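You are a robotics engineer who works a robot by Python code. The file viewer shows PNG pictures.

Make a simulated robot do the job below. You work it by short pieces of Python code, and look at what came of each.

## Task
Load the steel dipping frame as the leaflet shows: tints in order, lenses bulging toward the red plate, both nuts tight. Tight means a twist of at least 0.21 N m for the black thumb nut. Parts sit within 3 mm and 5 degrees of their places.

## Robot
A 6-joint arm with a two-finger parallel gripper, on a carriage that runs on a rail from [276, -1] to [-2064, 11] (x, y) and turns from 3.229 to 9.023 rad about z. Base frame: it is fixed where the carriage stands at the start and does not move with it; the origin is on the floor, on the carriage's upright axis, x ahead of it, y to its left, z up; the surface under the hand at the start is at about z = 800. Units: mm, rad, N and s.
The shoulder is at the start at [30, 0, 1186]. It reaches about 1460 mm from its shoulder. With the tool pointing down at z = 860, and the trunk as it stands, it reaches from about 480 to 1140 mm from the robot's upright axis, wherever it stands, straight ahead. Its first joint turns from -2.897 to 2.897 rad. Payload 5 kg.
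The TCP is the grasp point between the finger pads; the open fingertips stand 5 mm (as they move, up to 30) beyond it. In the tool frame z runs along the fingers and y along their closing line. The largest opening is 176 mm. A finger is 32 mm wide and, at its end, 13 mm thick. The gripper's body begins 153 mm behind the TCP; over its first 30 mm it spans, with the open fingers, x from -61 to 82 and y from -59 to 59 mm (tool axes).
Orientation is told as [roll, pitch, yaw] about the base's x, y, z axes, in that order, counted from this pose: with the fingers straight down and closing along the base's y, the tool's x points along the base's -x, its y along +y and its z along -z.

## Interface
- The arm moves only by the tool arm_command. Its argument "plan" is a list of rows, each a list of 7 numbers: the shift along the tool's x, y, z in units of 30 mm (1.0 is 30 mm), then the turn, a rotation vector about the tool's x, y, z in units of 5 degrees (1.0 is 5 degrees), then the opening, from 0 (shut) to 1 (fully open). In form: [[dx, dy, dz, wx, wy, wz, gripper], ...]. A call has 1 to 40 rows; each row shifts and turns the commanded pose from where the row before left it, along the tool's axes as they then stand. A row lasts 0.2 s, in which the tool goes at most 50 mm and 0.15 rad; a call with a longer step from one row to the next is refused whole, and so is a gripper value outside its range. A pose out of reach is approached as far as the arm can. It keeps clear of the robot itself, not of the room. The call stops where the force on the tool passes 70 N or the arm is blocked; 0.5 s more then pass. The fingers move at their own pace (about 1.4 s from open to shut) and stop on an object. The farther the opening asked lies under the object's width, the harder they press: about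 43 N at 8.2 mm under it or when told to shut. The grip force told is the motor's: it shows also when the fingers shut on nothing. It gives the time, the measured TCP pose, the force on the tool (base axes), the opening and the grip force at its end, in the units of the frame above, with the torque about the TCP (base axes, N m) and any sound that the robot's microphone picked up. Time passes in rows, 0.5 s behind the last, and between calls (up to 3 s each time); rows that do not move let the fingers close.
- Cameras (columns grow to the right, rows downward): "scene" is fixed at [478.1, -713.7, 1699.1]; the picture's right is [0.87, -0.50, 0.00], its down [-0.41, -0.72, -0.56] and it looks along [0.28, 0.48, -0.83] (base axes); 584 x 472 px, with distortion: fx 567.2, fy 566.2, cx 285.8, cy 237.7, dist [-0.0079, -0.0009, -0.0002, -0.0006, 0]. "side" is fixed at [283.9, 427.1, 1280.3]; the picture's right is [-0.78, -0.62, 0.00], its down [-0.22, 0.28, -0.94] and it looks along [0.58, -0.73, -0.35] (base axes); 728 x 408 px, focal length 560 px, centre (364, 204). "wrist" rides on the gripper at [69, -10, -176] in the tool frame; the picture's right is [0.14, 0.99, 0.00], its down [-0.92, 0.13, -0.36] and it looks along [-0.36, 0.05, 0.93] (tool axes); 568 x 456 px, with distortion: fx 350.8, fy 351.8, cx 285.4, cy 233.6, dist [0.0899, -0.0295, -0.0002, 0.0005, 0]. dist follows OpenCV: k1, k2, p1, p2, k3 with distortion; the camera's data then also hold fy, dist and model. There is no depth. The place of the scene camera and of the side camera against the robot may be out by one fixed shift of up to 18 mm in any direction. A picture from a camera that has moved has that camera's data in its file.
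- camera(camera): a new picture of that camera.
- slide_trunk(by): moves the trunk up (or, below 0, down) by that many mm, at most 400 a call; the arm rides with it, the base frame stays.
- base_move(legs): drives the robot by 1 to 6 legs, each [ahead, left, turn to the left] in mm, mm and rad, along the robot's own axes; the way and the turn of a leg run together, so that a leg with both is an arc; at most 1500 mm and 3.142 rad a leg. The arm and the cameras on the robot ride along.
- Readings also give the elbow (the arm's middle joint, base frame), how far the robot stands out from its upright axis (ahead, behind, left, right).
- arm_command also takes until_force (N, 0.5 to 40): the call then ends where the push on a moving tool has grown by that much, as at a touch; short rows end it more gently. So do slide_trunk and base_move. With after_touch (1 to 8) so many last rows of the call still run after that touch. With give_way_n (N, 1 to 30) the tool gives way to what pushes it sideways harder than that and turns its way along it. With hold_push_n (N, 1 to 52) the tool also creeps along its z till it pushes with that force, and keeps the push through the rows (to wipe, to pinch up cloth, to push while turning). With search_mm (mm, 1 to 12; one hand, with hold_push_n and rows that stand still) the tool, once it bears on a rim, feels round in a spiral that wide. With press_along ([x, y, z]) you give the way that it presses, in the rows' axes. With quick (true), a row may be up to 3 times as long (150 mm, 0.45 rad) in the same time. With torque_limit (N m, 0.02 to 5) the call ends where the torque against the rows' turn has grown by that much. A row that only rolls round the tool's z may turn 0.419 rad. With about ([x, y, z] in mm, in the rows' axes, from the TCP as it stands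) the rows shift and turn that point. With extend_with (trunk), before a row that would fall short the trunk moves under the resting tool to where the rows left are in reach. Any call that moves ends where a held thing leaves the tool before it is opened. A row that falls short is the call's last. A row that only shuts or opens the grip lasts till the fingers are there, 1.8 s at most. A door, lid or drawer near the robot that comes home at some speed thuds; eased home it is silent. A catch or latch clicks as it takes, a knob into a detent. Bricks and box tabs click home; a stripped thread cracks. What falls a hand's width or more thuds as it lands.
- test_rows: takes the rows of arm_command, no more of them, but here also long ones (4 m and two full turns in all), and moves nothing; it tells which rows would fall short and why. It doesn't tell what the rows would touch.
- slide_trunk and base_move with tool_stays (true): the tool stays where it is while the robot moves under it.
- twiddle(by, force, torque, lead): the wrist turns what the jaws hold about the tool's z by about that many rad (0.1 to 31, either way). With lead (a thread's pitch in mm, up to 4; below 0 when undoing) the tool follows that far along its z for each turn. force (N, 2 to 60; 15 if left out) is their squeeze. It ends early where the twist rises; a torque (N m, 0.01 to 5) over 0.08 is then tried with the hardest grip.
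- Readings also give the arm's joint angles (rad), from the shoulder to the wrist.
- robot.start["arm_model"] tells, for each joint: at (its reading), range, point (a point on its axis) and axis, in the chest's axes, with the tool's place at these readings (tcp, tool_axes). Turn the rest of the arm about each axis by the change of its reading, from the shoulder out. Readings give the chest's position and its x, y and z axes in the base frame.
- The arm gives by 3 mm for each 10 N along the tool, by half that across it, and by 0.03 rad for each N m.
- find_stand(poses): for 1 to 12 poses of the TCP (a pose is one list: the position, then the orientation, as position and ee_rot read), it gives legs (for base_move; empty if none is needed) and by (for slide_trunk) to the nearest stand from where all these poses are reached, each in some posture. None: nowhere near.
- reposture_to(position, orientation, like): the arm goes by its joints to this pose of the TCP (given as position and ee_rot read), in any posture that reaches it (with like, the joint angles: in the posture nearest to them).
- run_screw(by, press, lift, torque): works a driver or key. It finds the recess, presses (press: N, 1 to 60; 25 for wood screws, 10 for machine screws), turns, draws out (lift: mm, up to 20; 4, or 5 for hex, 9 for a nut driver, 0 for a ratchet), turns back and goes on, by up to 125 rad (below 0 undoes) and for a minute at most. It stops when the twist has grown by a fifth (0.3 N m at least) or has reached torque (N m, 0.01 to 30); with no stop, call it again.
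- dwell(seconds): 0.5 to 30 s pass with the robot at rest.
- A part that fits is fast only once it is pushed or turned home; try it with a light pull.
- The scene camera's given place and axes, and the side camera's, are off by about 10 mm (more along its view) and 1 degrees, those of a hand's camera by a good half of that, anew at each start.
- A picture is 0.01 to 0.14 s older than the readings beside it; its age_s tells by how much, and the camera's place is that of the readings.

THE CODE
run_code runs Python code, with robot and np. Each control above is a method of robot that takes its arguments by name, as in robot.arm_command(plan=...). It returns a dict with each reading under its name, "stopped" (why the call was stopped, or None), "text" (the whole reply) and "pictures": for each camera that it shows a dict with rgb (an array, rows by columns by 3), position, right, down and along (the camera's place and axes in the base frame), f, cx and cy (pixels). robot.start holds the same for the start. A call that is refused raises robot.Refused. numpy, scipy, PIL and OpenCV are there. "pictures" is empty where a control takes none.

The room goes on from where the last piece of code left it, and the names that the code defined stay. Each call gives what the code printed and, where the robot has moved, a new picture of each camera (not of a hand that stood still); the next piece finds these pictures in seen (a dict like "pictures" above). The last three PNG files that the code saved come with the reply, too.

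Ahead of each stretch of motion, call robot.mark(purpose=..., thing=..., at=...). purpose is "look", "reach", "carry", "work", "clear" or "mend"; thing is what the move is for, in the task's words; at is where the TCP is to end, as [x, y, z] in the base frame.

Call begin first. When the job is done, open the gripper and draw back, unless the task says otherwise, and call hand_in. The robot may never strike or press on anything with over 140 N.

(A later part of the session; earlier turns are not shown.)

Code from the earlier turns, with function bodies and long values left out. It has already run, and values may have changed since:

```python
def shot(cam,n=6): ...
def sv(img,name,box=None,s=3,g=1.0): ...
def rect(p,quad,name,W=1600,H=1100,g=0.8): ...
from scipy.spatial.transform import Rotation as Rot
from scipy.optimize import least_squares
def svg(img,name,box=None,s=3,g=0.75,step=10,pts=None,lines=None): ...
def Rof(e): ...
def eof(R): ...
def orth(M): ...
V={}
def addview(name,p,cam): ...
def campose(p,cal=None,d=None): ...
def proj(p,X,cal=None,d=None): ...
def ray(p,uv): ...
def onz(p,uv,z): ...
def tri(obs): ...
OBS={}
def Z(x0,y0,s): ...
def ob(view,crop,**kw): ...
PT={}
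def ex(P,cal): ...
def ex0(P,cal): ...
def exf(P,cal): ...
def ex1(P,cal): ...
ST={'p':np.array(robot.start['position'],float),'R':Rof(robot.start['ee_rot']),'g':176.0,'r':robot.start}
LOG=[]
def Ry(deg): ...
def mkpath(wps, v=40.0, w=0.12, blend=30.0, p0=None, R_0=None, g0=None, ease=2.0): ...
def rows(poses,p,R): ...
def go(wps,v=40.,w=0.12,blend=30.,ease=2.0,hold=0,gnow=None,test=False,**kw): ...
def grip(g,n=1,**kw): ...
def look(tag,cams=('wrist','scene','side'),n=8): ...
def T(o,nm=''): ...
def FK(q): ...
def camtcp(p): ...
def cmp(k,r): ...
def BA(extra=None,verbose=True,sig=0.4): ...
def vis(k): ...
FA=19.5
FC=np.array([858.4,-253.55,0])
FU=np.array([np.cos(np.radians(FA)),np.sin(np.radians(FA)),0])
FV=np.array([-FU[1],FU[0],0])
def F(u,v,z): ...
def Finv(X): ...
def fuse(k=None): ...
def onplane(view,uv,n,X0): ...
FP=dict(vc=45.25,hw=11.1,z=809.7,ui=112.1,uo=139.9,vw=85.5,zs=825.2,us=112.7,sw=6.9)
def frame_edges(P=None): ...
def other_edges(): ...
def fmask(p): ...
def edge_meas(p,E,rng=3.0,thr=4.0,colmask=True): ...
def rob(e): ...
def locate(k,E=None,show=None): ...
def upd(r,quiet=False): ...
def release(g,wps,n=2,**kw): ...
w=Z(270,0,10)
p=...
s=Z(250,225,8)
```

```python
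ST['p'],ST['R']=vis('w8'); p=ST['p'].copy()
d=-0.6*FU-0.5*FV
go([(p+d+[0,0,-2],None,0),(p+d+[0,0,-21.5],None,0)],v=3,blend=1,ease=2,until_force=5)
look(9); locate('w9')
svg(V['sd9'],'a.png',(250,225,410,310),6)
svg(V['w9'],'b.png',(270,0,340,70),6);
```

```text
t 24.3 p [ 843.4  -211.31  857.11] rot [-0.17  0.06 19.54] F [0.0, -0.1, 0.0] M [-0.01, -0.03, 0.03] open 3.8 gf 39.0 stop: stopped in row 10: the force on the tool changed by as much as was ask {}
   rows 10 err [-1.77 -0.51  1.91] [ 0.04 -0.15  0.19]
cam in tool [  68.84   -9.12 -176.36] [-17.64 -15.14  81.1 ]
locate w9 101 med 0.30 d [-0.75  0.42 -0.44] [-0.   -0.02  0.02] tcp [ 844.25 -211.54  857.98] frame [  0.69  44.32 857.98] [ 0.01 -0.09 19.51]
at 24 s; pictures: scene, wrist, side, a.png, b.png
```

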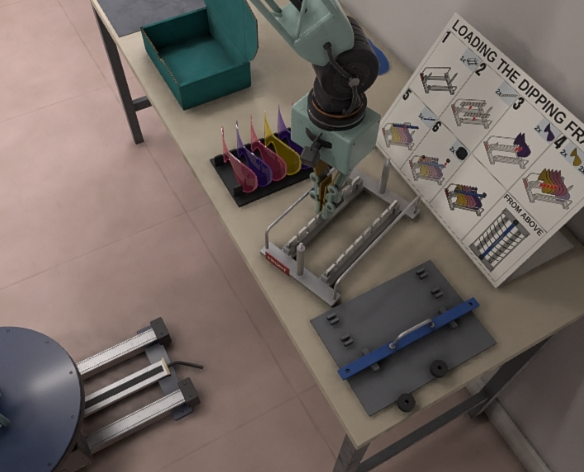

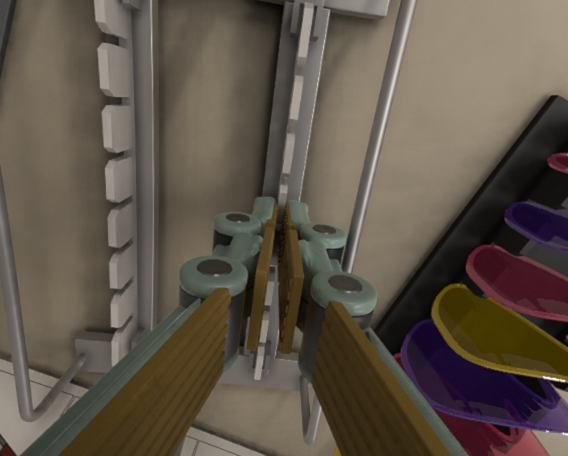

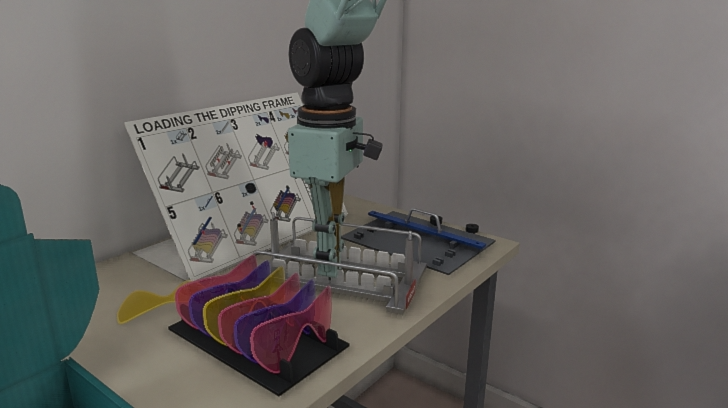

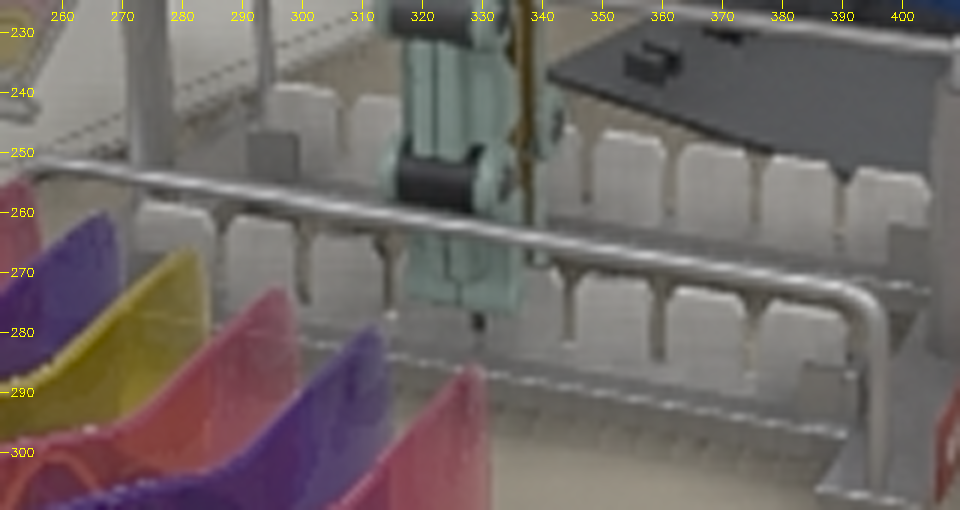

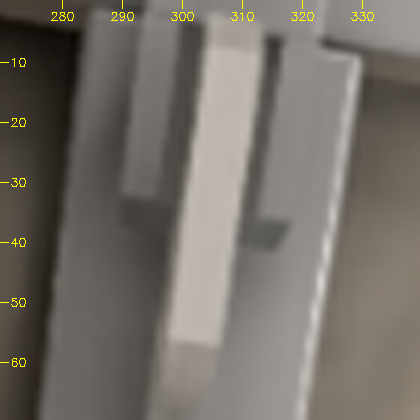

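```python
from scipy.interpolate import CubicSpline
from scipy.spatial import cKDTree
s=Z(105,230,6); w=Z(325,50,5); z=Z(200,85,8)
LO={}
def lo(i,view,zz,pts): LO.setdefault((i,view),[]).extend([zz(*q) for q in pts])
lo(0,'sd0',s,[(885,625),(900,590),(950,562),(1000,543),(1050,523),(1100,507),(1150,497),(1195,487),(1230,460),(1270,415),(1310,370),(1338,344),(1350,390),(1356,460),(1352,540),(1345,590),(1318,665),(1295,652),(1265,612),(1240,578),(1218,566),(1192,582),(1170,630),(1140,700),(1110,770),(1045,850),(1010,853),(970,835),(925,790),(893,735),(880,670)])
lo(3,'sd0',s,[(597,480),(612,447),(660,415),(720,390),(790,370),(860,360),(910,348),(960,305),(1020,250),(1055,222),(1072,250),(598,550),(620,605),(665,655),(715,685)])
lo(1,'sd0',s,[(782,590),(800,545),(850,510),(920,482),(990,462),(1060,452),(1105,438),(1160,385),(1215,325),(1243,298),(785,660),(815,725),(870,775)])
lo(2,'sd0',s,[(688,530),(705,485),(760,455),(830,428),(900,408),(970,402),(1015,385),(1070,335),(1120,283),(1150,260),(692,610),(720,670),(780,722)])
lo(4,'sd0',s,[(512,440),(530,397),(580,368),(650,342),(720,322),(790,317),(835,300),(890,253),(945,205),(972,186),(517,510),(545,570),(600,620)])
lo(5,'sd0',s,[(428,400),(445,355),(500,325),(570,298),(640,282),(710,275),(755,257),(810,210),(865,165),(892,150),(436,475),(470,540),(530,588)])
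lo(3,'w0',w,[(168,680),(200,706),(260,700),(330,685),(400,672),(470,662),(530,660),(600,668),(680,690),(760,733),(820,772),(850,786),(200,627),(260,597),(320,597),(400,612),(480,632),(545,639),(580,631)])
lo(2,'w0',w,[(198,540),(230,559),(290,552),(360,535),(430,520),(500,511),(560,509),(630,517),(700,540),(800,600),(870,637),(906,644),(235,495),(295,466),(350,465),(440,474),(530,492),(620,497),(830,583)])
lo(4,'w0',w,[(138,803),(165,836),(230,835),(300,822),(380,808),(467,803),(540,808),(620,830),(700,868),(798,920),(165,758),(220,722),(290,720),(370,742),(450,768),(490,773),(555,754)])
lo(5,'w0',w,[(111,920),(130,962),(170,971),(250,958),(340,942),(430,933),(500,940),(580,961),(145,870),(300,850),(380,888),(455,908),(520,871),(580,905)])
lo(1,'w0',w,[(231,392),(260,405),(330,392),(410,367),(490,350),(570,343),(640,346),(720,357),(800,383),(880,420),(945,462),(968,490),(930,490),(860,465),(780,420),(280,345),(340,326),(430,325)])
lo(0,'w0',w,[(267,238),(320,236),(400,207),(480,182),(560,170),(640,164),(708,173),(800,186),(900,221),(980,265),(1034,320),(1010,337),(930,325),(850,290),(750,240),(320,200),(380,179)])
lo(3,'sc0',z,[(518,205),(535,290),(560,360),(590,410),(650,452),(720,500),(780,548),(805,600),(800,660),(765,702),(720,718),(610,520),(595,480),(572,455),(545,475),(525,492),(517,380)])
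lo(5,'sc0',z,[(740,130),(760,205),(785,270),(815,318),(880,362),(950,408),(1005,455),(1032,510),(1025,570),(990,612),(940,628),(825,410),(793,365),(765,385),(733,300)])
lo(0,'sc0',z,[(178,333),(195,440),(215,510),(245,555),(315,610),(390,668),(440,720),(456,775),(445,825),(410,852),(370,857),(305,770),(270,680),(237,600),(200,615),(183,500)])
lo(2,'sc0',z,[(408,245),(425,335),(450,410),(478,453),(550,508),(620,558),(670,605),(690,660),(680,720),(645,755),(605,765),(490,545),(460,497),(425,530)])
lo(1,'sc0',z,[(293,288),(312,390),(338,465),(365,505),(420,548),(500,608),(555,660),(575,720),(562,775),(525,805),(490,811),(345,548),(315,577)])
lo(4,'sc0',z,[(629,160),(648,245),(675,320),(705,365),(770,410),(840,457),(895,505),(920,560),(910,620),(875,657),(830,672),(683,407),(655,425)])
CP0=np.array([[0,0],[20,1],[45,5],[65,6],[75,-3],[77,-20],[71,-42],[58,-58],[43,-62],[29,-52],[17,-32],[8,-19],[0,-16]],float)
def outline(CP,Rc,kz=0,n=360):
    C=np.vstack([CP,CP[-2::-1]*[-1,1]]); C0=np.vstack([CP0,CP0[-2::-1]*[-1,1]]); t=np.r_[0,np.cumsum(np.linalg.norm(np.diff(C0,axis=0),axis=1))]
    q=CubicSpline(t,C,bc_type='periodic')(np.linspace(0,t[-1],n+1))
    return np.stack([Rc-np.sqrt(np.maximum(Rc**2-q[:,0]**2,1))+kz*1e-3*((q[:,1]+30)**2-900),q[:,0],q[:,1]],1)
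def place(O,ps): return O@Rot.from_euler('xyz',ps[3:],degrees=True).as_matrix().T+ps[:3]
def cdist(c,pts):
    _,i=cKDTree(c[:-1]).query(pts); n=len(c)-1; d=c[(i+1)%n]-c[(i-1)%n]; d/=np.linalg.norm(d,axis=1)[:,None]; e=pts-c[i]
    al=(e*d).sum(1); pe=e[:,0]*d[:,1]-e[:,1]*d[:,0]
    return np.sign(pe)*np.sqrt(pe**2+np.maximum(abs(al)-1.5,0)**2)
def unp(x):
    CP=x[:26].reshape(13,2).copy(); CP[0]=0; CP[-1,0]=0; return CP,x[26],x[27],x[28:].reshape(6,6)
x0=np.r_[CP0.ravel(),130,0,np.array([[733+36*i,-34,873,0,0,0] for i in range(6)]).ravel()]
def f(x):
    CP,Rc,kz,PS=unp(x); O=outline(CP,Rc,kz); r=[cdist(proj(v,place(O,PS[i])),np.array(q))/.4 for (i,v),q in LO.items()]
    return np.concatenate([rob(np.concatenate(r)/2)*2,(x[:26]-x0[:26])/6,PS[:,3:].ravel()/3])
sol=least_squares(f,x0); CP,Rc,kz,PS=unp(sol.x); print(CP,Rc,kz,PS,np.median(abs(sol.fun)))
LENS=outline(CP,Rc,kz); print(LENS.min(0),LENS.max(0))
svg(V['sd0'],'a.png',(165,240,360,400),6,lines=[proj('sd0',place(LENS,q)) for q in PS])
svg(V['w0'],'b.png',(335,55,545,270),5,lines=[proj('w0',place(LENS,q)) for q in PS])
svg(V['w8'],'c.png',(370,130,568,456),4,lines=[proj('w8',place(LENS,q)) for q in PS]);
```

```text
[[  0.     0.  ]
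 [ 23.99   5.18]
 [ 42.33   6.9 ]
 [ 67.92  -0.74]
 [ 75.11 -14.49]
 [ 66.46   1.93]
 [ 65.8  -53.28]
 [ 76.2  -24.28]
 [ 58.45 -65.77]
 [ 30.14 -60.03]
 [  9.09 -25.13]
 [  1.52 -18.92]
 [  0.    -9.5 ]] 137.46251592673698 -0.16101664299812732 [[731.14 -33.81 882.82  -0.28   1.61  -0.64]
 [763.29 -34.42 882.25   0.28   2.46  -0.11]
 [795.68 -34.91 882.38   0.74   2.37   0.03]
 [827.46 -34.6  882.55  -0.41   2.12  -0.18]
 [859.49 -35.43 881.94   0.49   2.28   0.2 ]
 [891.49 -35.19 881.64   0.21   1.6    0.  ]] 0.502565483739678
[  0.   -76.52 -71.83] [23.41 76.52  6.94]
at 24 s; pictures: a.png, b.png, c.png
```

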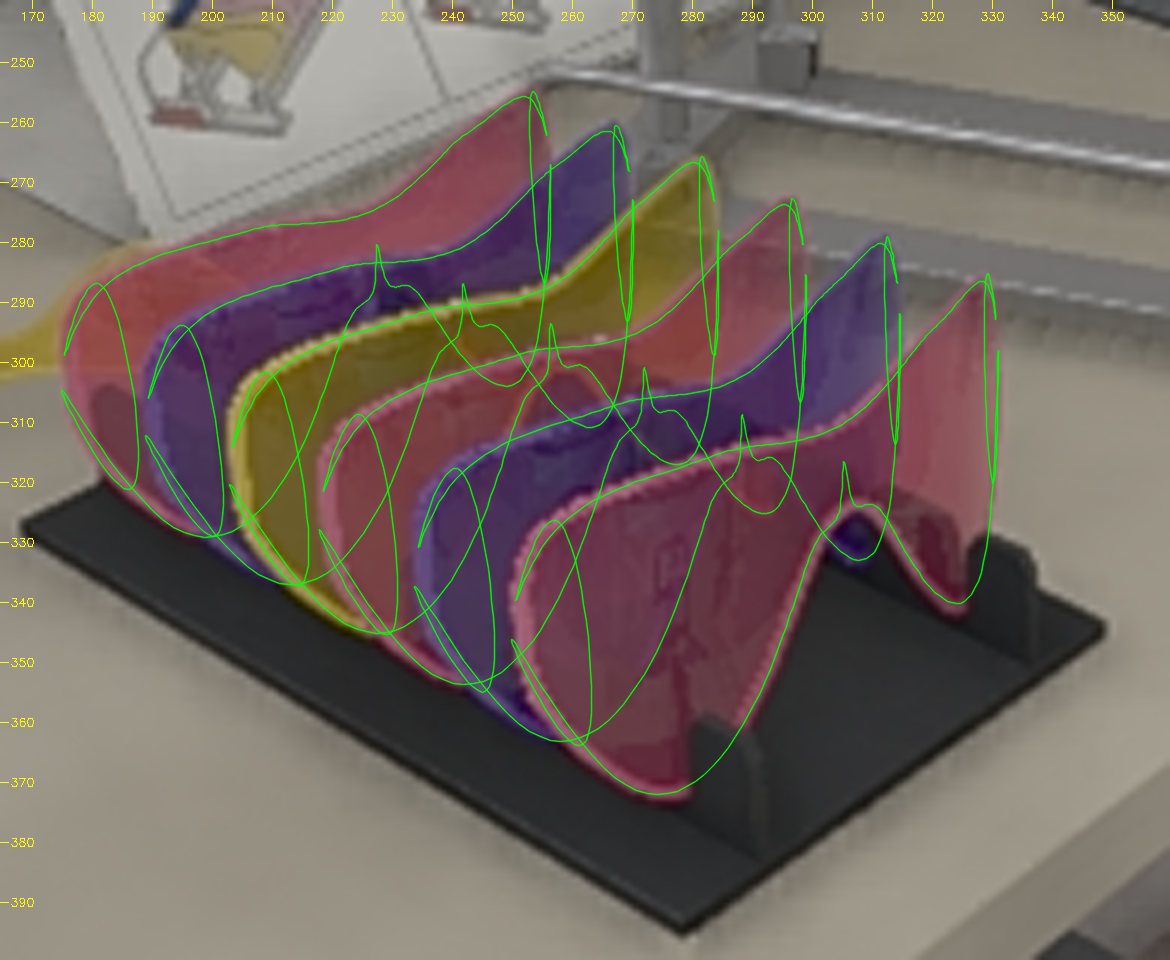

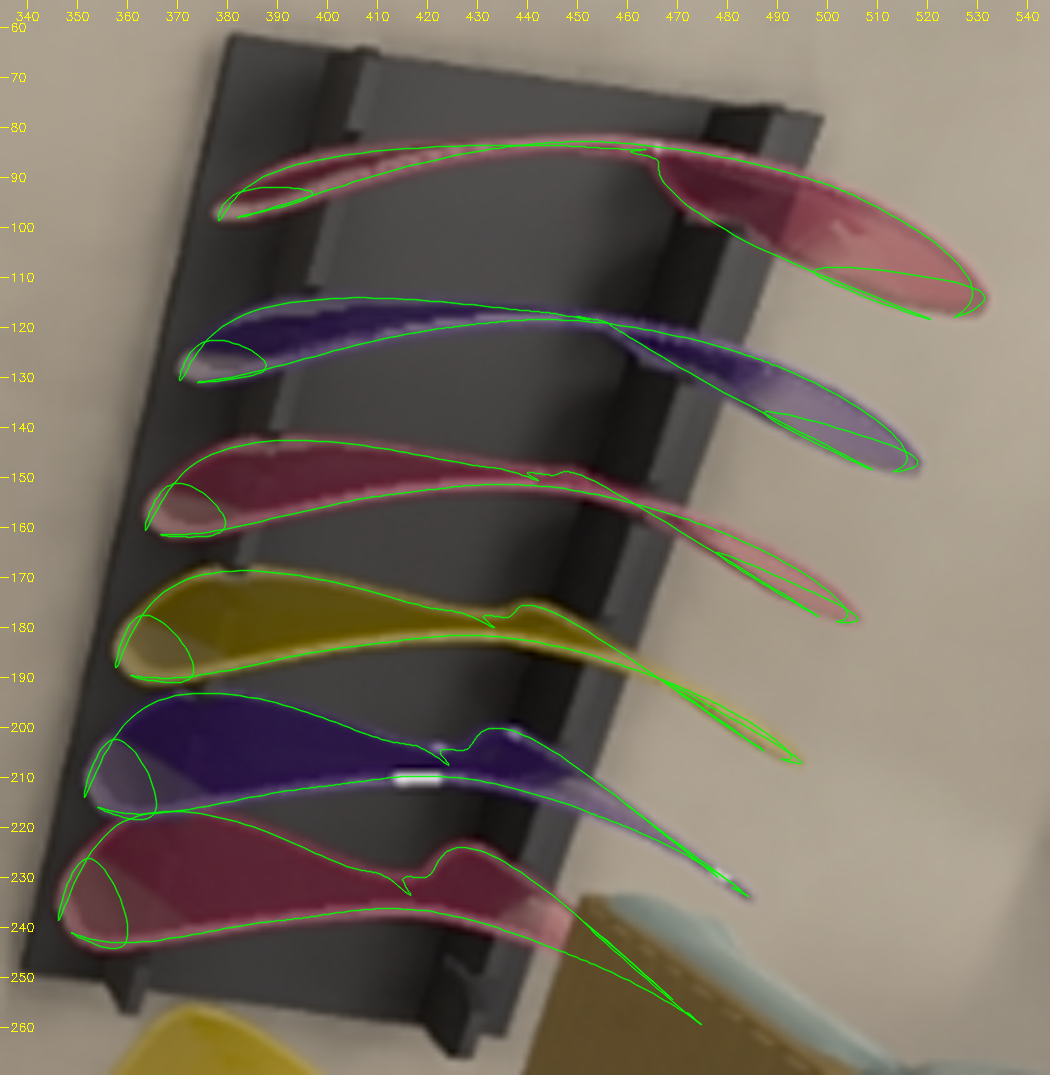

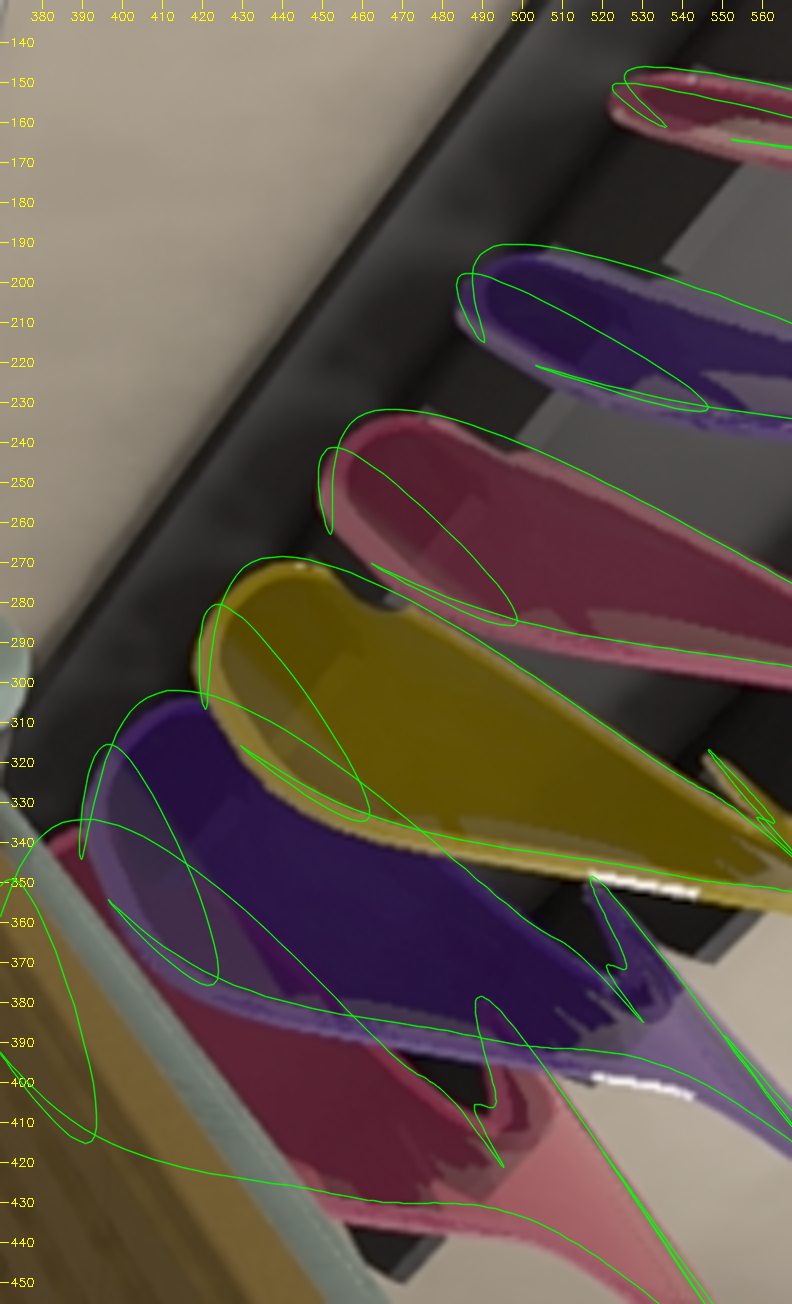

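```python
CP0=np.array([[0,0],[12,2],[26,5.5],[43,7],[58,5],[69,-1],[76,-13],[76.5,-27],[72,-45],[64,-60],[54,-69],[44,-71],[34,-64],[25,-52],[15,-35],[7,-22],[0,-18]],float)
Cc=np.vstack([CP0[1]*[-1,1],CP0,CP0[-2]*[-1,1]]); tg=Cc[2:]-Cc[:-2]; NR=np.stack([-tg[:,1],tg[:,0]],1); NR/=np.linalg.norm(NR,axis=1)[:,None]; nc=len(CP0)
def unp(x):
    CP=CP0+NR*x[:nc,None]; CP[0]=0; return CP,x[nc],x[nc+1],x[nc+2:].reshape(6,6)
x0=np.r_[np.zeros(nc),137,0,PS.ravel()]
def f(x):
    CP,Rc,kz,PS=unp(x); O=outline(CP,Rc,kz); r=[cdist(proj(v,place(O,PS[i])),np.array(q))/.4 for (i,v),q in LO.items()]
    return np.concatenate([rob(np.concatenate(r)/2)*2,x[:nc]/3,PS[:,3:].ravel()/3,[kz/.2]])
sol=least_squares(f,x0); CP,Rc,kz,PS=unp(sol.x); print(CP.T,Rc,kz,'\n',PS,np.median(abs(sol.fun)))
LENS=outline(CP,Rc,kz); print(LENS.min(0),LENS.max(0))
# lying lens
YO={'w0':[w(*q) for q in [(240,1034),(300,1055),(360,1102),(420,1163),(460,1192),(530,1213),(585,1238),(610,1285),(560,1340),(490,1395),(420,1423),(398,1400),(407,1330),(421,1270),(392,1233),(330,1250),(260,1277),(190,1287),(152,1260),(139,1185),(152,1120),(195,1060)]],
 'sc0':[z(*q) for q in [(985,150),(1005,128),(1100,124),(1200,131),(1255,150),(1190,185),(1125,217),(1107,250),(1140,280),(1210,315),(1000,200),(1027,250),(1020,340),(1017,400),(1035,470),(1100,508),(1180,505)]],
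 'sd0':[s(*q) for q in [(78,520),(92,558),(180,520),(270,472),(350,436),(400,425),(100,455),(145,392),(200,368),(280,381),(350,400),(400,383),(450,332),(490,307)]]}
def fitlens(obs,ps0,pri=None):
    s_=least_squares(lambda ps:np.concatenate([rob(cdist(proj(v,place(LENS,ps)),np.array(q))/.8)*2 for v,q in obs.items()]+([(ps-ps0)/pri] if pri is not None else [])),ps0); print(s_.x,np.median(abs(s_.fun))); return s_.x
YP=fitlens(YO,np.array([985,20,802,0,-90+1e-3,-20.]))
Y=place(LENS,YP); RY=Rot.from_euler('xyz',YP[3:],degrees=True).as_matrix(); print(RY,Y.min(0),Y.max(0),Y[np.argmax(LENS[:,1])],Y[np.argmin(LENS[:,1])])
svg(V['sd0'],'a.png',(105,240,360,400),5,lines=[proj('sd0',place(LENS,q)) for q in (PS[0],PS[3],YP)])
svg(V['sc1'],'b.png',(200,85,380,215),6,lines=[proj('sc0',place(LENS,q)) for q in (PS[0],PS[4],YP)]);
```

```text
[[  0.    11.98  25.92  43.01  58.21  70.24  74.3   74.98  70.96  62.79  53.97  43.8   33.73  25.41  14.94   5.79   0.  ]
 [  0.     2.07   5.98   7.38   5.68   0.24 -13.49 -26.81 -44.61 -59.09 -68.95 -71.81 -64.27 -51.73 -35.04 -23.06 -21.54]] 139.362024073872 -0.13751204708814496 
 [[731.23 -34.03 882.43  -0.11   1.52  -0.44]
 [763.34 -34.39 881.95   0.06   2.35  -0.22]
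 [795.7  -34.77 882.22   0.5    2.36  -0.16]
 [827.36 -34.56 882.22  -0.08   2.15   0.15]
 [859.41 -35.06 881.87   0.18   2.12  -0.14]
 [891.59 -35.06 881.44  -0.01   1.53  -0.11]] 0.4659234533045914
[  0.   -75.04 -71.91] [22.05 75.04  7.4 ]
[ 1002.3     19.13   784.1   1043.19  -121.16 -1069.63] 3.502187909993977
[[-0.51  0.36 -0.78]
 [-0.09  0.88  0.47]
 [ 0.86  0.31 -0.41]] [967.04 -66.04 773.45] [1071.28   79.5   841.42] [1037.14   71.76  836.31] [983.07 -60.28 789.78]
at 24 s; pictures: a.png, b.png
```

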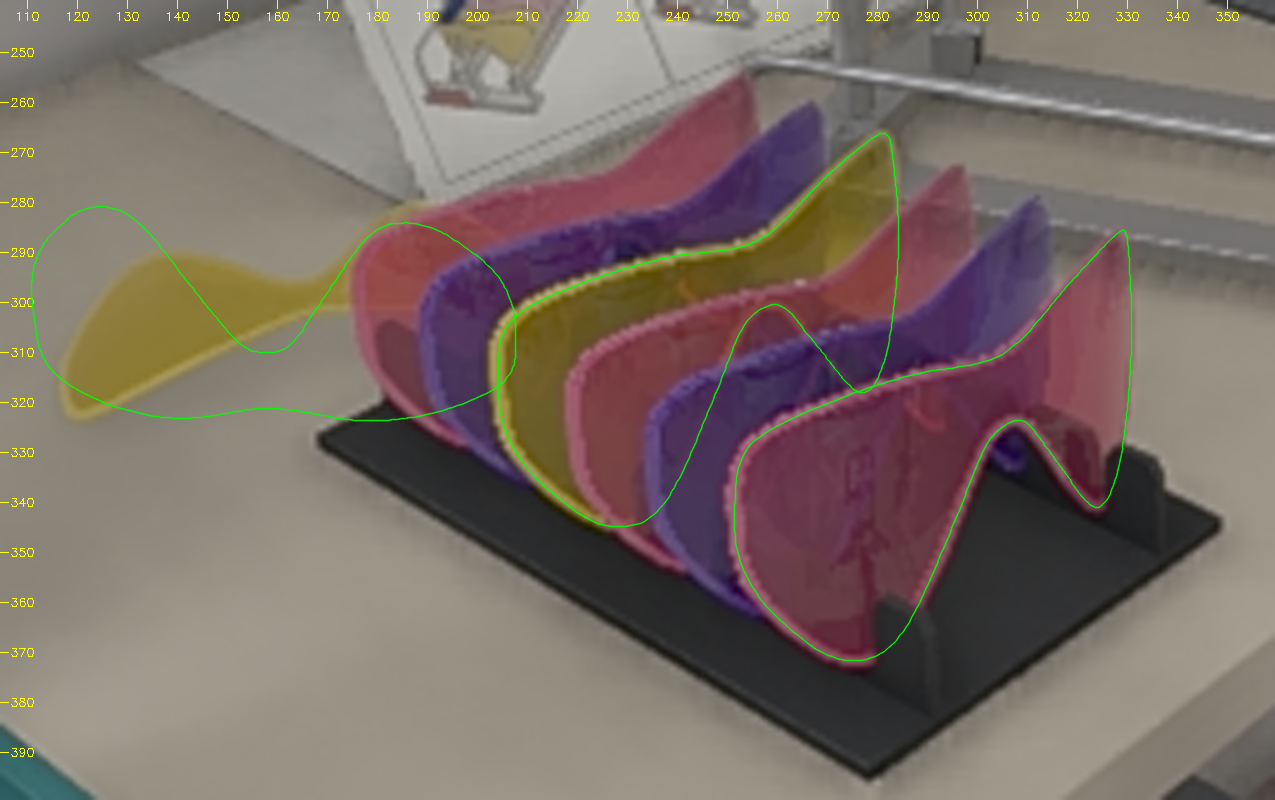

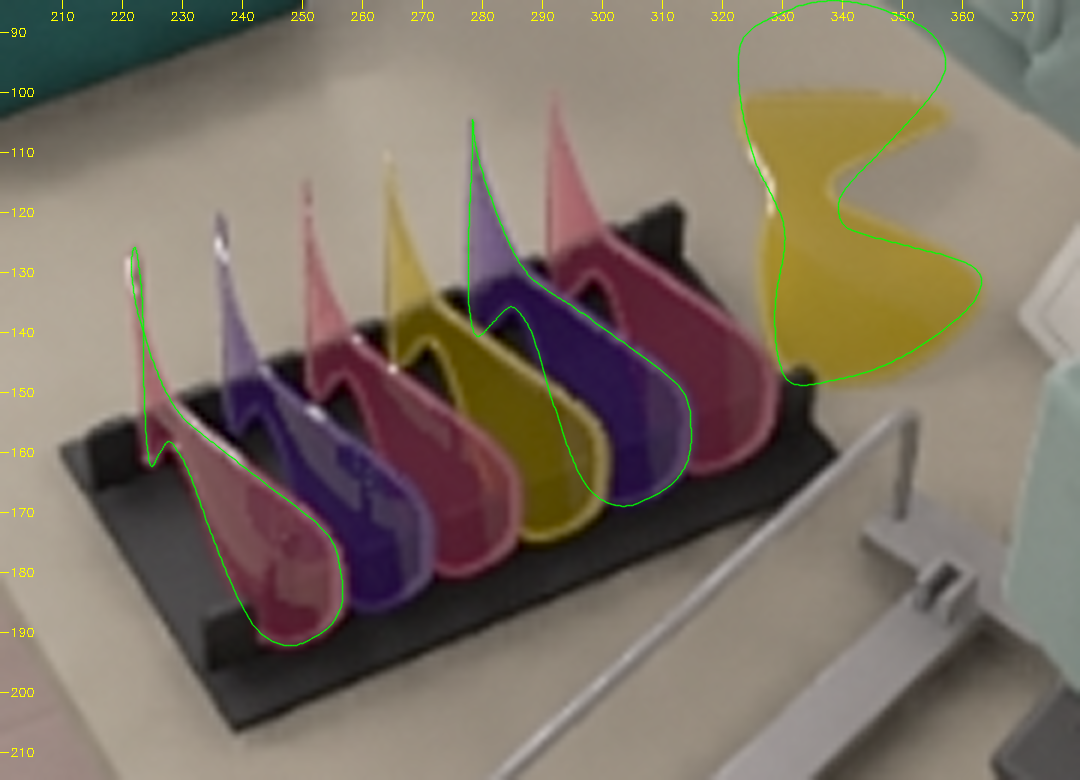

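```python
def fitlens(obs,p0,Rl,pri=None,L=None):
    L=LENS if L is None else L
    def g(x): return L@(Rot.from_rotvec(x[3:],degrees=True).as_matrix()@Rl).T+p0+x[:3]
    s_=least_squares(lambda x:np.concatenate([rob(cdist(proj(v,g(x)),np.array(q))/.8)*2 for v,q in obs.items()]+([x/pri] if pri is not None else [])),np.zeros(6)); print('fit',s_.x,np.median(abs(s_.fun)))
    return p0+s_.x[:3],Rot.from_rotvec(s_.x[3:],degrees=True).as_matrix()@Rl
Rz=lambda d:Rot.from_euler('z',d,degrees=True).as_matrix()
Yp,YR=fitlens(YO,np.array([985,10,823.]),Rz(-25)@np.array([[0,0,-1],[0,-1,0],[-1,0,0.]]).T)
Y=LENS@YR.T+Yp; print(Yp,YR,Y.min(0),Y.max(0),Y[np.argmax(LENS[:,1])],Y[np.argmin(LENS[:,1])])
svg(V['sd0'],'a.png',(105,240,260,340),5,lines=[proj('sd0',Y)])
svg(V['sc1'],'b.png',(290,85,380,165),6,lines=[proj('sc0',Y)])
print('leaflet',onz('w0',OBS['LL']['w0'],800),PT['LF'],T({'sc0':(455,11.5),'sd0':(124,122)}))
```

```text
fit [ 1.75 -2.41 -1.74  0.53  1.87 -0.14] 0.5534532606728311
[986.75   7.59 821.26] [[-0.03 -0.42 -0.9 ]
 [ 0.01 -0.91  0.42]
 [-1.    0.01  0.03]] [955.23 -75.47 797.96] [1071.96   71.91  821.27] [976.17 -70.48 798.83] [1039.91   65.4   798.01]
 [1193.13  -74.6  1061.4 ] [0.0, 0.0]
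leaflet [1043.96  -72.71  800.  ] [1042.97 -486.61  807.7 ] [1193.13  -74.6  1061.4 ]
at 24 s; pictures: a.png, b.png
```

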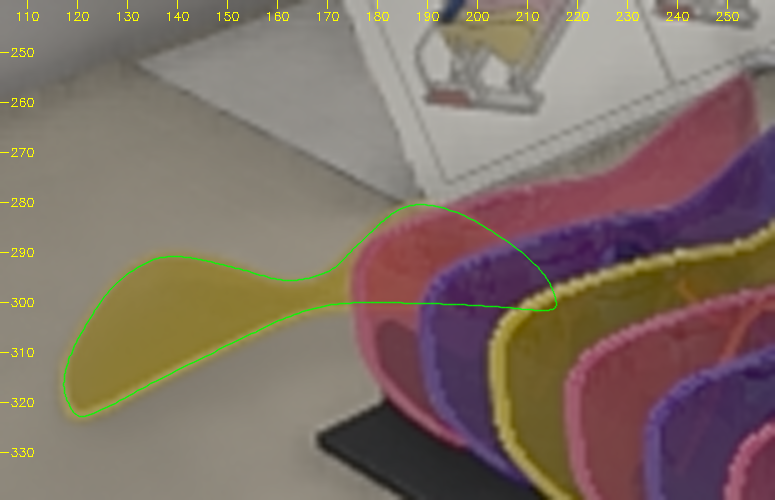

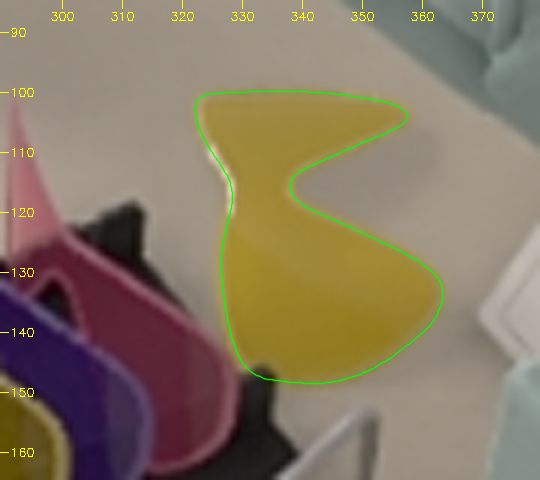

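```python
RK=lambda i,z:np.array([729.6+32.1*i,-34.1-0.2*i,z]); RKY=89.7
robot.mark(purpose='clear',thing='second comb',at=list(ST['p']))
grip(13); p=ST['p'].copy()
robot.mark(purpose='reach',thing='first violet lens',at=list(RK(4,894)))
go([(p+[0,0,65],None,13),(RK(4,945)+[0,-75,0],Ry(70),16),(RK(4,943),Ry(RKY),16),(RK(4,918),None,16)],v=32,w=.14,blend=20)
look(10); locate('w10')
svg(V['w10'],'a.png',None,3,step=20,lines=[proj('w10',place(LENS,q)) for q in PS]+[proj('w10',Y)]);
```

```text
t 25.2 p [ 843.19 -211.78  857.06] rot [-0.06  0.06 19.54] F [0.5, 0.1, -0.8] M [0.01, -0.01, -0.02] open 12.9 gf 0.0 stop:  {'mean force': [0.1, -0.73, 0.18]}
t 28.4 p [857.95 -34.47 916.65] rot [ 0.4   0.06 89.61] F [0.3, 0.3, 0.6] M [0.03, 0.0, -0.02] open 16.2 gf 0.1 stop:  {}
   rows 14 err [-0.05  0.43 -1.35] [-0.07  0.41 -0.13]
cam in tool [  68.98   -9.9  -176.13] [-17.32 -15.25  80.97]
locate w10 74 med 0.20 d [ 0.44 -1.08  0.92] [ 0.03 -0.01  0.03] tcp [858.94 -35.42 915.26] frame [ 73.32 205.44 915.26] [ 0.27  0.12 89.55]
at 28 s; pictures: scene, wrist, side, a.png
```

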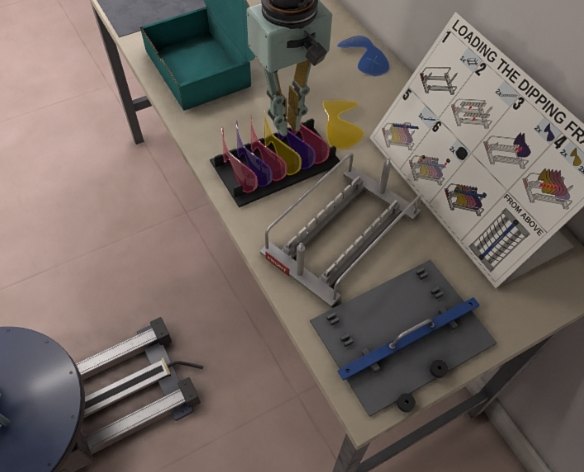

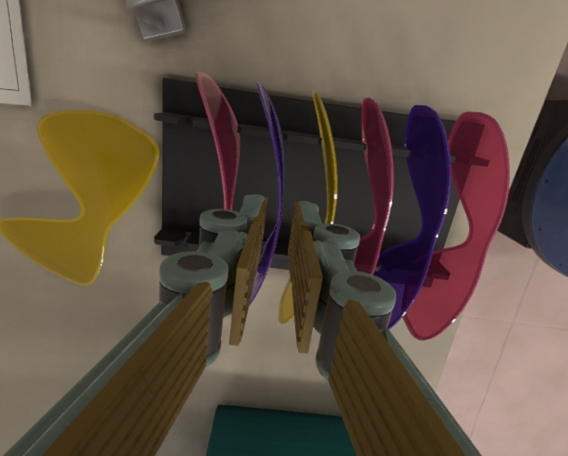

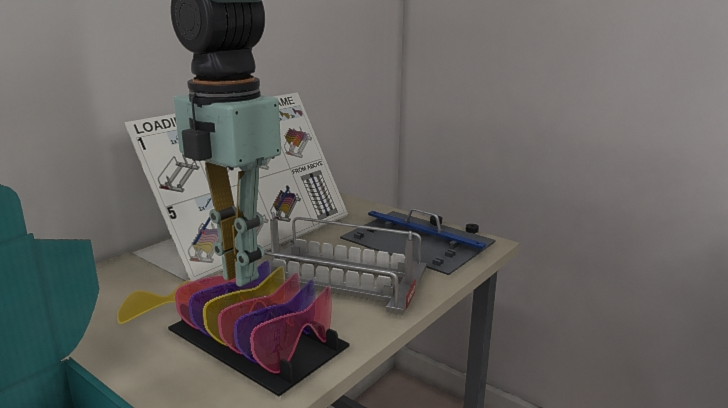

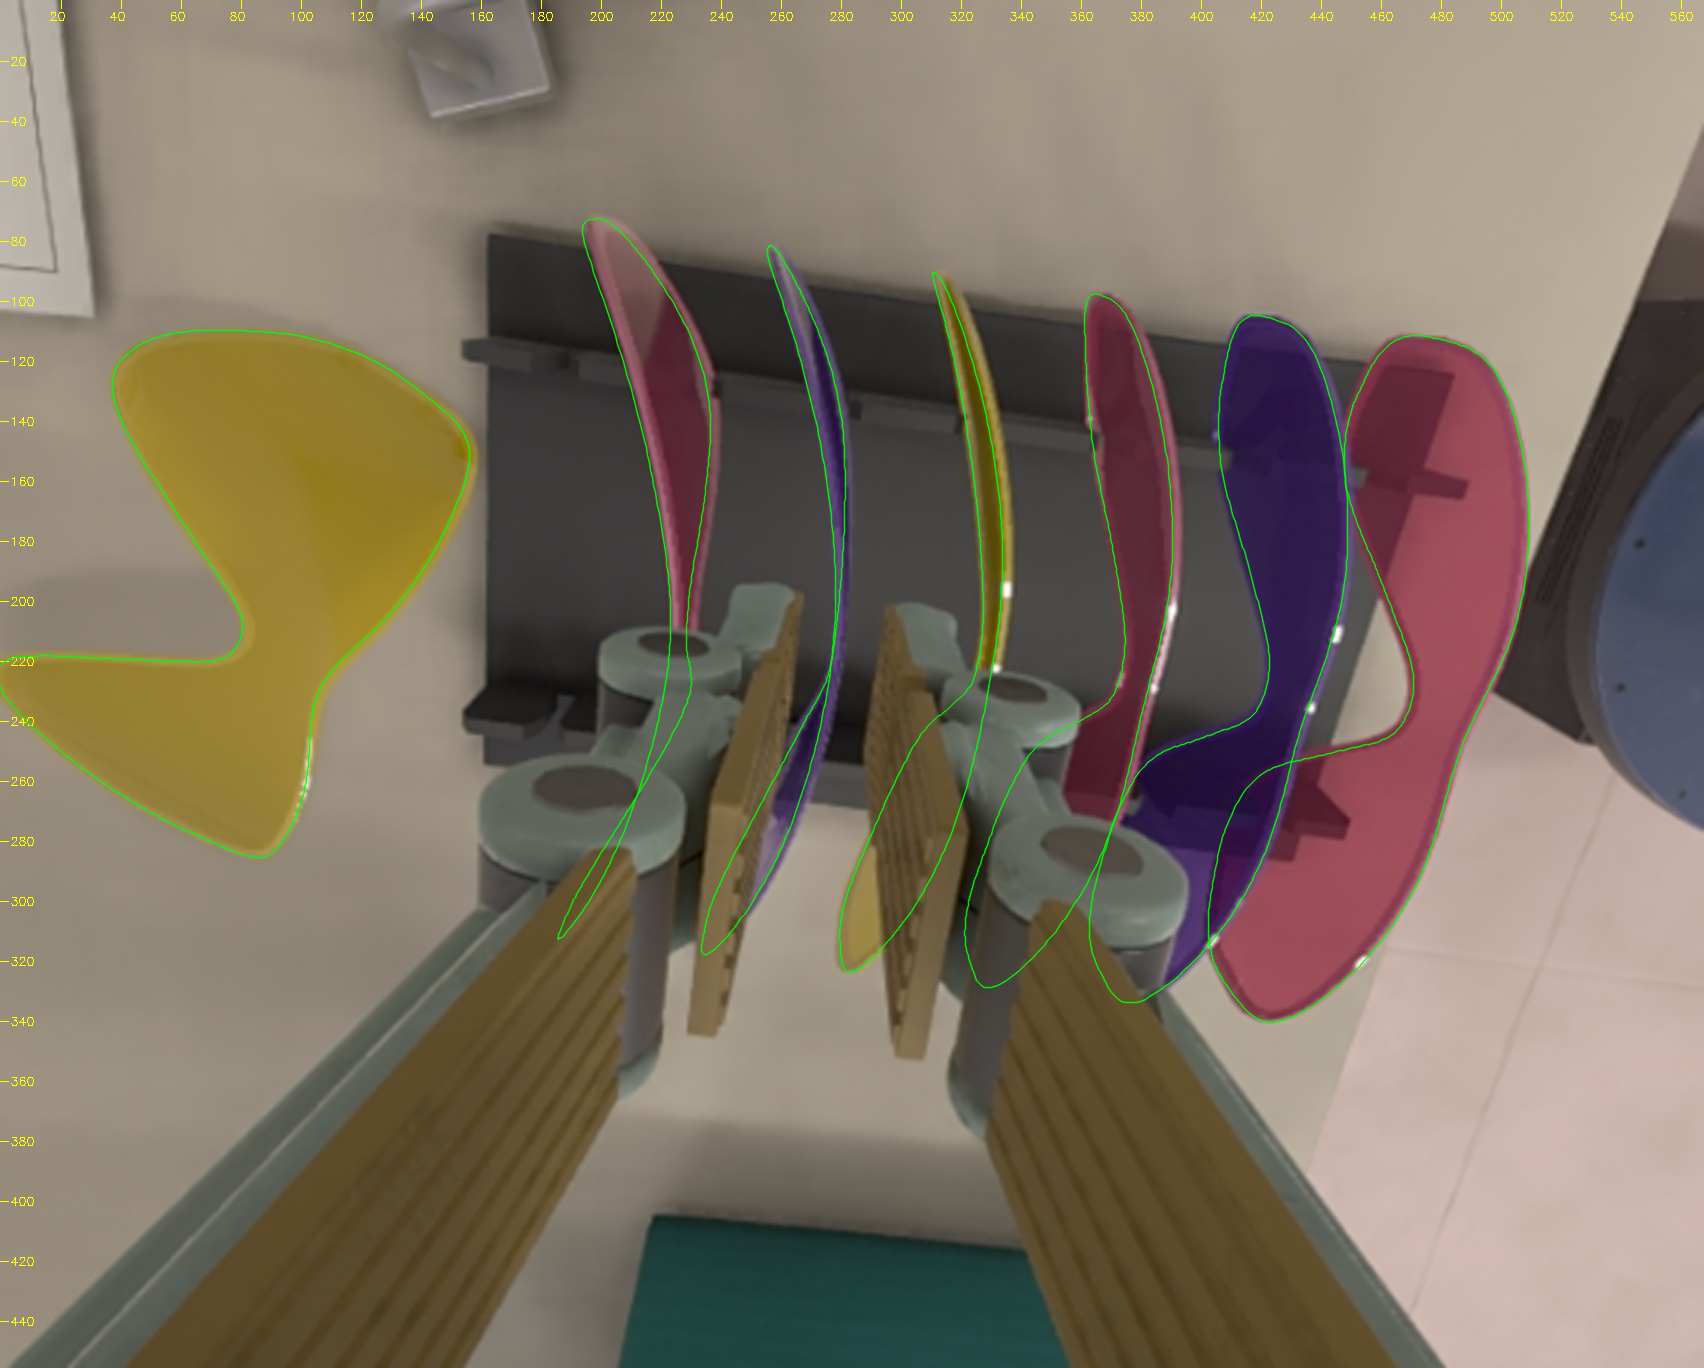

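```python
ob('w10',(0,0,3),K3=(488,233),K4=(483,764),K2=(1456,375),K1=(1294,861),BLi=(550,90),LL=(95,317))
BA(ex1,False)
for k in ['shF','shB','sFRa','sBRa','sBLb','FRi','FLi','BLi','BRi']: print(k,Finv(PT[k]))
print(vis('w10')[0]); 
ST['p']=(vis('w10')[0]+fuse('w10')[0])/2
go([(RK(4,894)+[-.4,0,0],Ry(RKY),16)],v=8,ease=1.5)
print(ST['r']['contact_force'])
grip(0)
look(11); locate('w11')
svg(V['w11'],'a.png',(140,20,440,360),4,step=20,lines=[proj('w11',place(LENS,q)) for q in PS[3:]]);
```

```text
w0 [-0.39  0.27 -0.03] [-0.01 -0.06  0.04]
w1 [ 0.08 -0.03 -0.41] [-0.    0.04 -0.06]
w2 [ 0.48  0.14 -0.43] [ 0.01  0.06 -0.03]
w3 [0.31 0.23 0.48] [-0.    0.05 -0.01]
w4 [-0.23 -0.13  0.08] [-0.03 -0.05  0.04]
w10 [-0.16 -0.53  0.36] [ 0.04 -0.03  0.02]
scene [ -4.7   17.33 -16.62] [-0.37 -0.08 -0.74] sd [2.62 2.71 1.92] [0.15 0.15 0.11]
side [ 4.54  6.14 -2.59] [ 0.01  0.62 -0.38] sd [2.17 1.88 2.21] [0.1  0.14 0.08]
wrist [ 3.1  -2.15 10.13] [0.46 0.27 0.21] sd [0.52 0.54 0.74] [0.08 0.11 0.12]
shF [-125.69    0.04  892.36]
shB [125.79   0.05 892.05]
sFRa [-112.97  -51.52  824.73]
sBRa [112.21 -52.07 825.48]
sBLb [112.72  51.79 825.15]
FRi [-112.11  -85.66  809.24]
FLi [-112.24   86.44  809.31]
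BLi [112.32  85.68 809.27]
BRi [112.06 -85.59 809.28]
[859.57 -35.04 915.97]
t 29.6 p [857.18 -34.44 894.25] rot [ 0.06  0.34 89.44] F [0.0, -0.9, -0.2] M [-0.02, -0.02, 0.03] open 16.2 gf 0.0 stop:  {}
   rows 5 err [-0.42  0.46  0.25] [-0.29  0.02 -0.21]
[0.0, -0.9, -0.2]
t 30.5 p [856.7  -34.43 894.35] rot [ 0.06  0.34 89.55] F [-0.2, 0.1, 0.2] M [0.03, 0.06, 0.04] open 3.2 gf 37.2 stop:  {'mean force': [-0.41, -0.02, -0.06]}
cam in tool [  69.08   -9.92 -175.61] [-17.46 -15.25  81.02]
locate w11 82 med 0.11 d [-0.76 -0.45  0.48] [ 0.02 -0.02 -0.03] tcp [858.62 -34.6  893.21] frame [ 73.29 206.32 893.21] [ 0.    0.23 89.54]
at 31 s; pictures: scene, wrist, side, a.png
```

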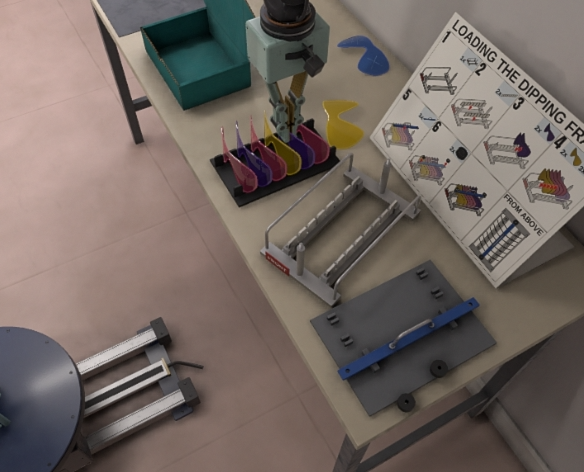

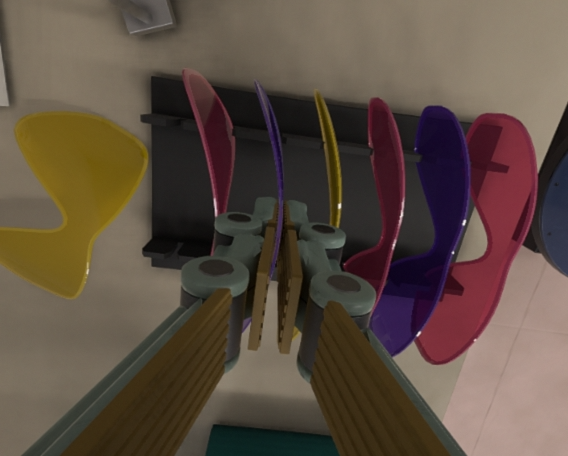

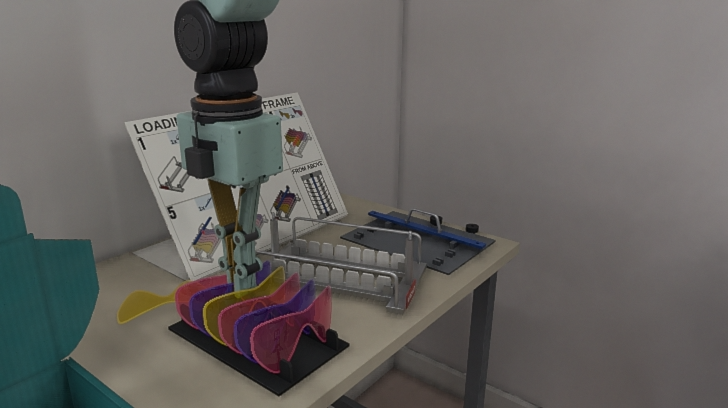

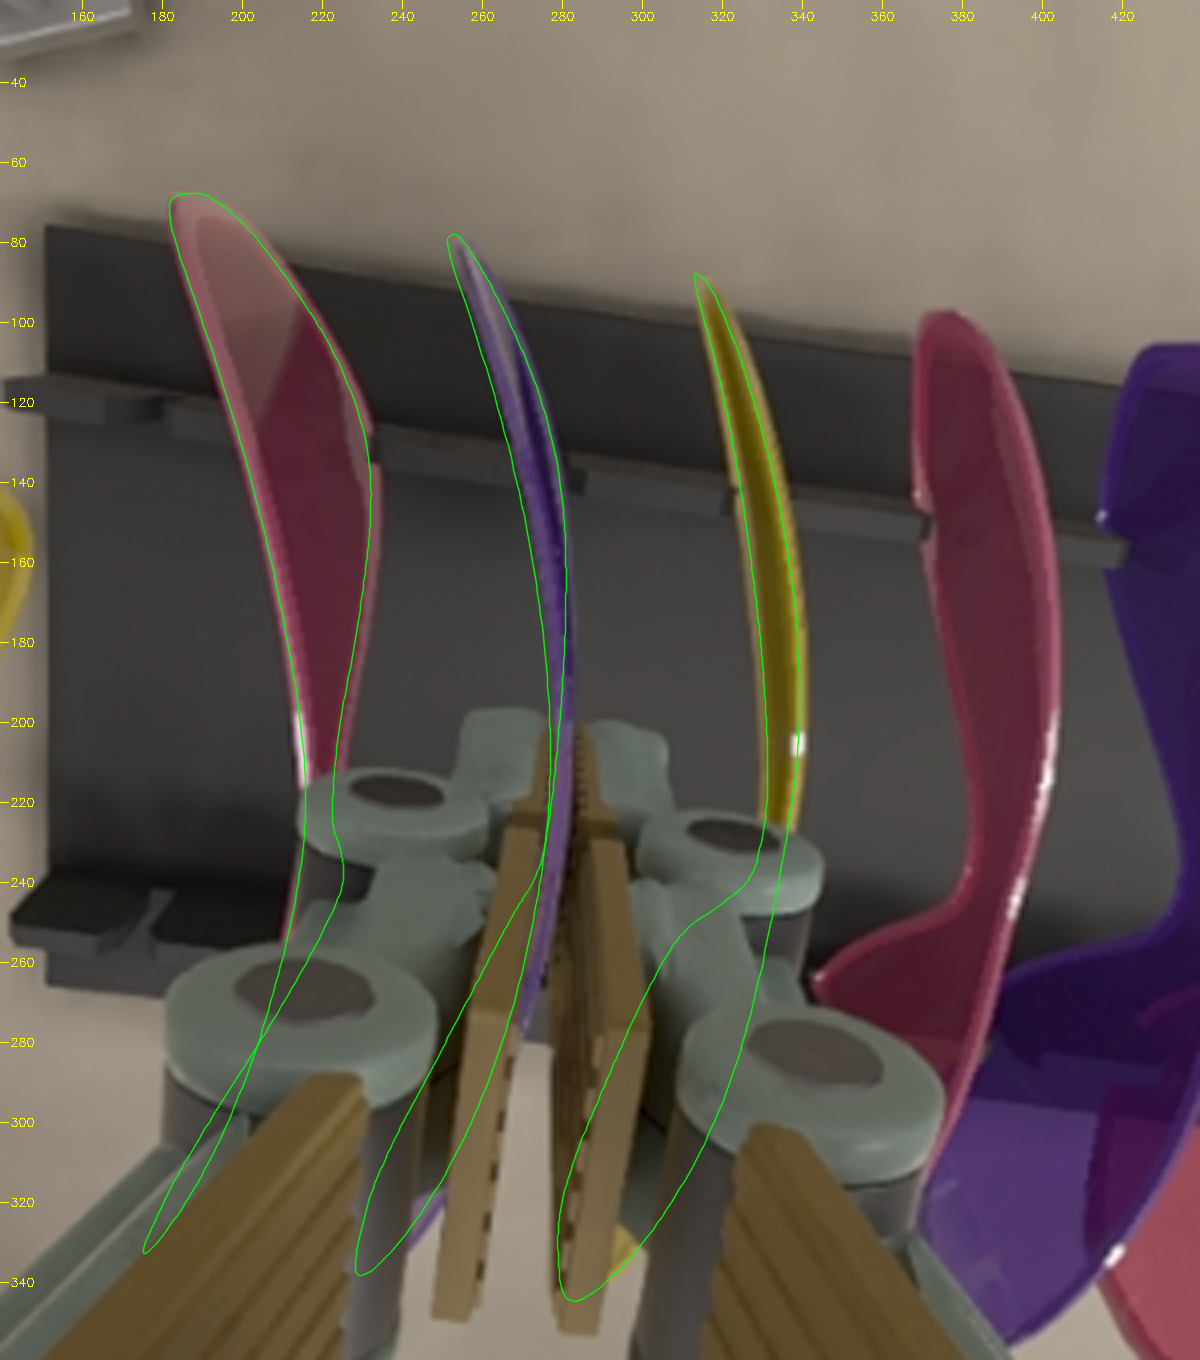

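```python
FC=FC+0.05*FV; FP['z']=809.3; FP['vw']=85.7
ST['p'],ST['R']=vis('w11'); p=ST['p'].copy()
SL=lambda j:0.8+27.1*(j-4)
robot.mark(purpose='carry',thing='first violet lens',at=list(F(SL(7)-6.7,0,901)))
go([(p+[0,0,105],None,0),(F(SL(7)-6.7,0,998),Ry(FA+90),0),(F(SL(7)-6.7,0,931),None,0)],v=34,blend=35)
look(12); locate('w12',show='a.png')
svg(V['sd12'],'b.png',(250,170,410,310),8);
```

```text
t 33.6 p [ 928.34 -229.22  930.77] rot [  0.    -0.11 109.72] F [-0.4, 1.0, 0.3] M [-0.01, 0.02, 0.03] open 3.2 gf 37.3 stop:  {}
   rows 13 err [-1.12 -0.89 -0.23] [ 0.09 -0.01  0.22]
cam in tool [  69.61  -10.73 -176.32] [-17.41 -15.11  81.12]
locate w12 160 med 0.21 d [-0.28  0.54 -0.06] [-0.03 -0.01  0.  ] tcp [ 930.28 -228.81  931.11] frame [ 76.02  -0.72 931.11] [ -0.    -0.05 109.61]
at 34 s; pictures: scene, wrist, side, a.png, b.png
```

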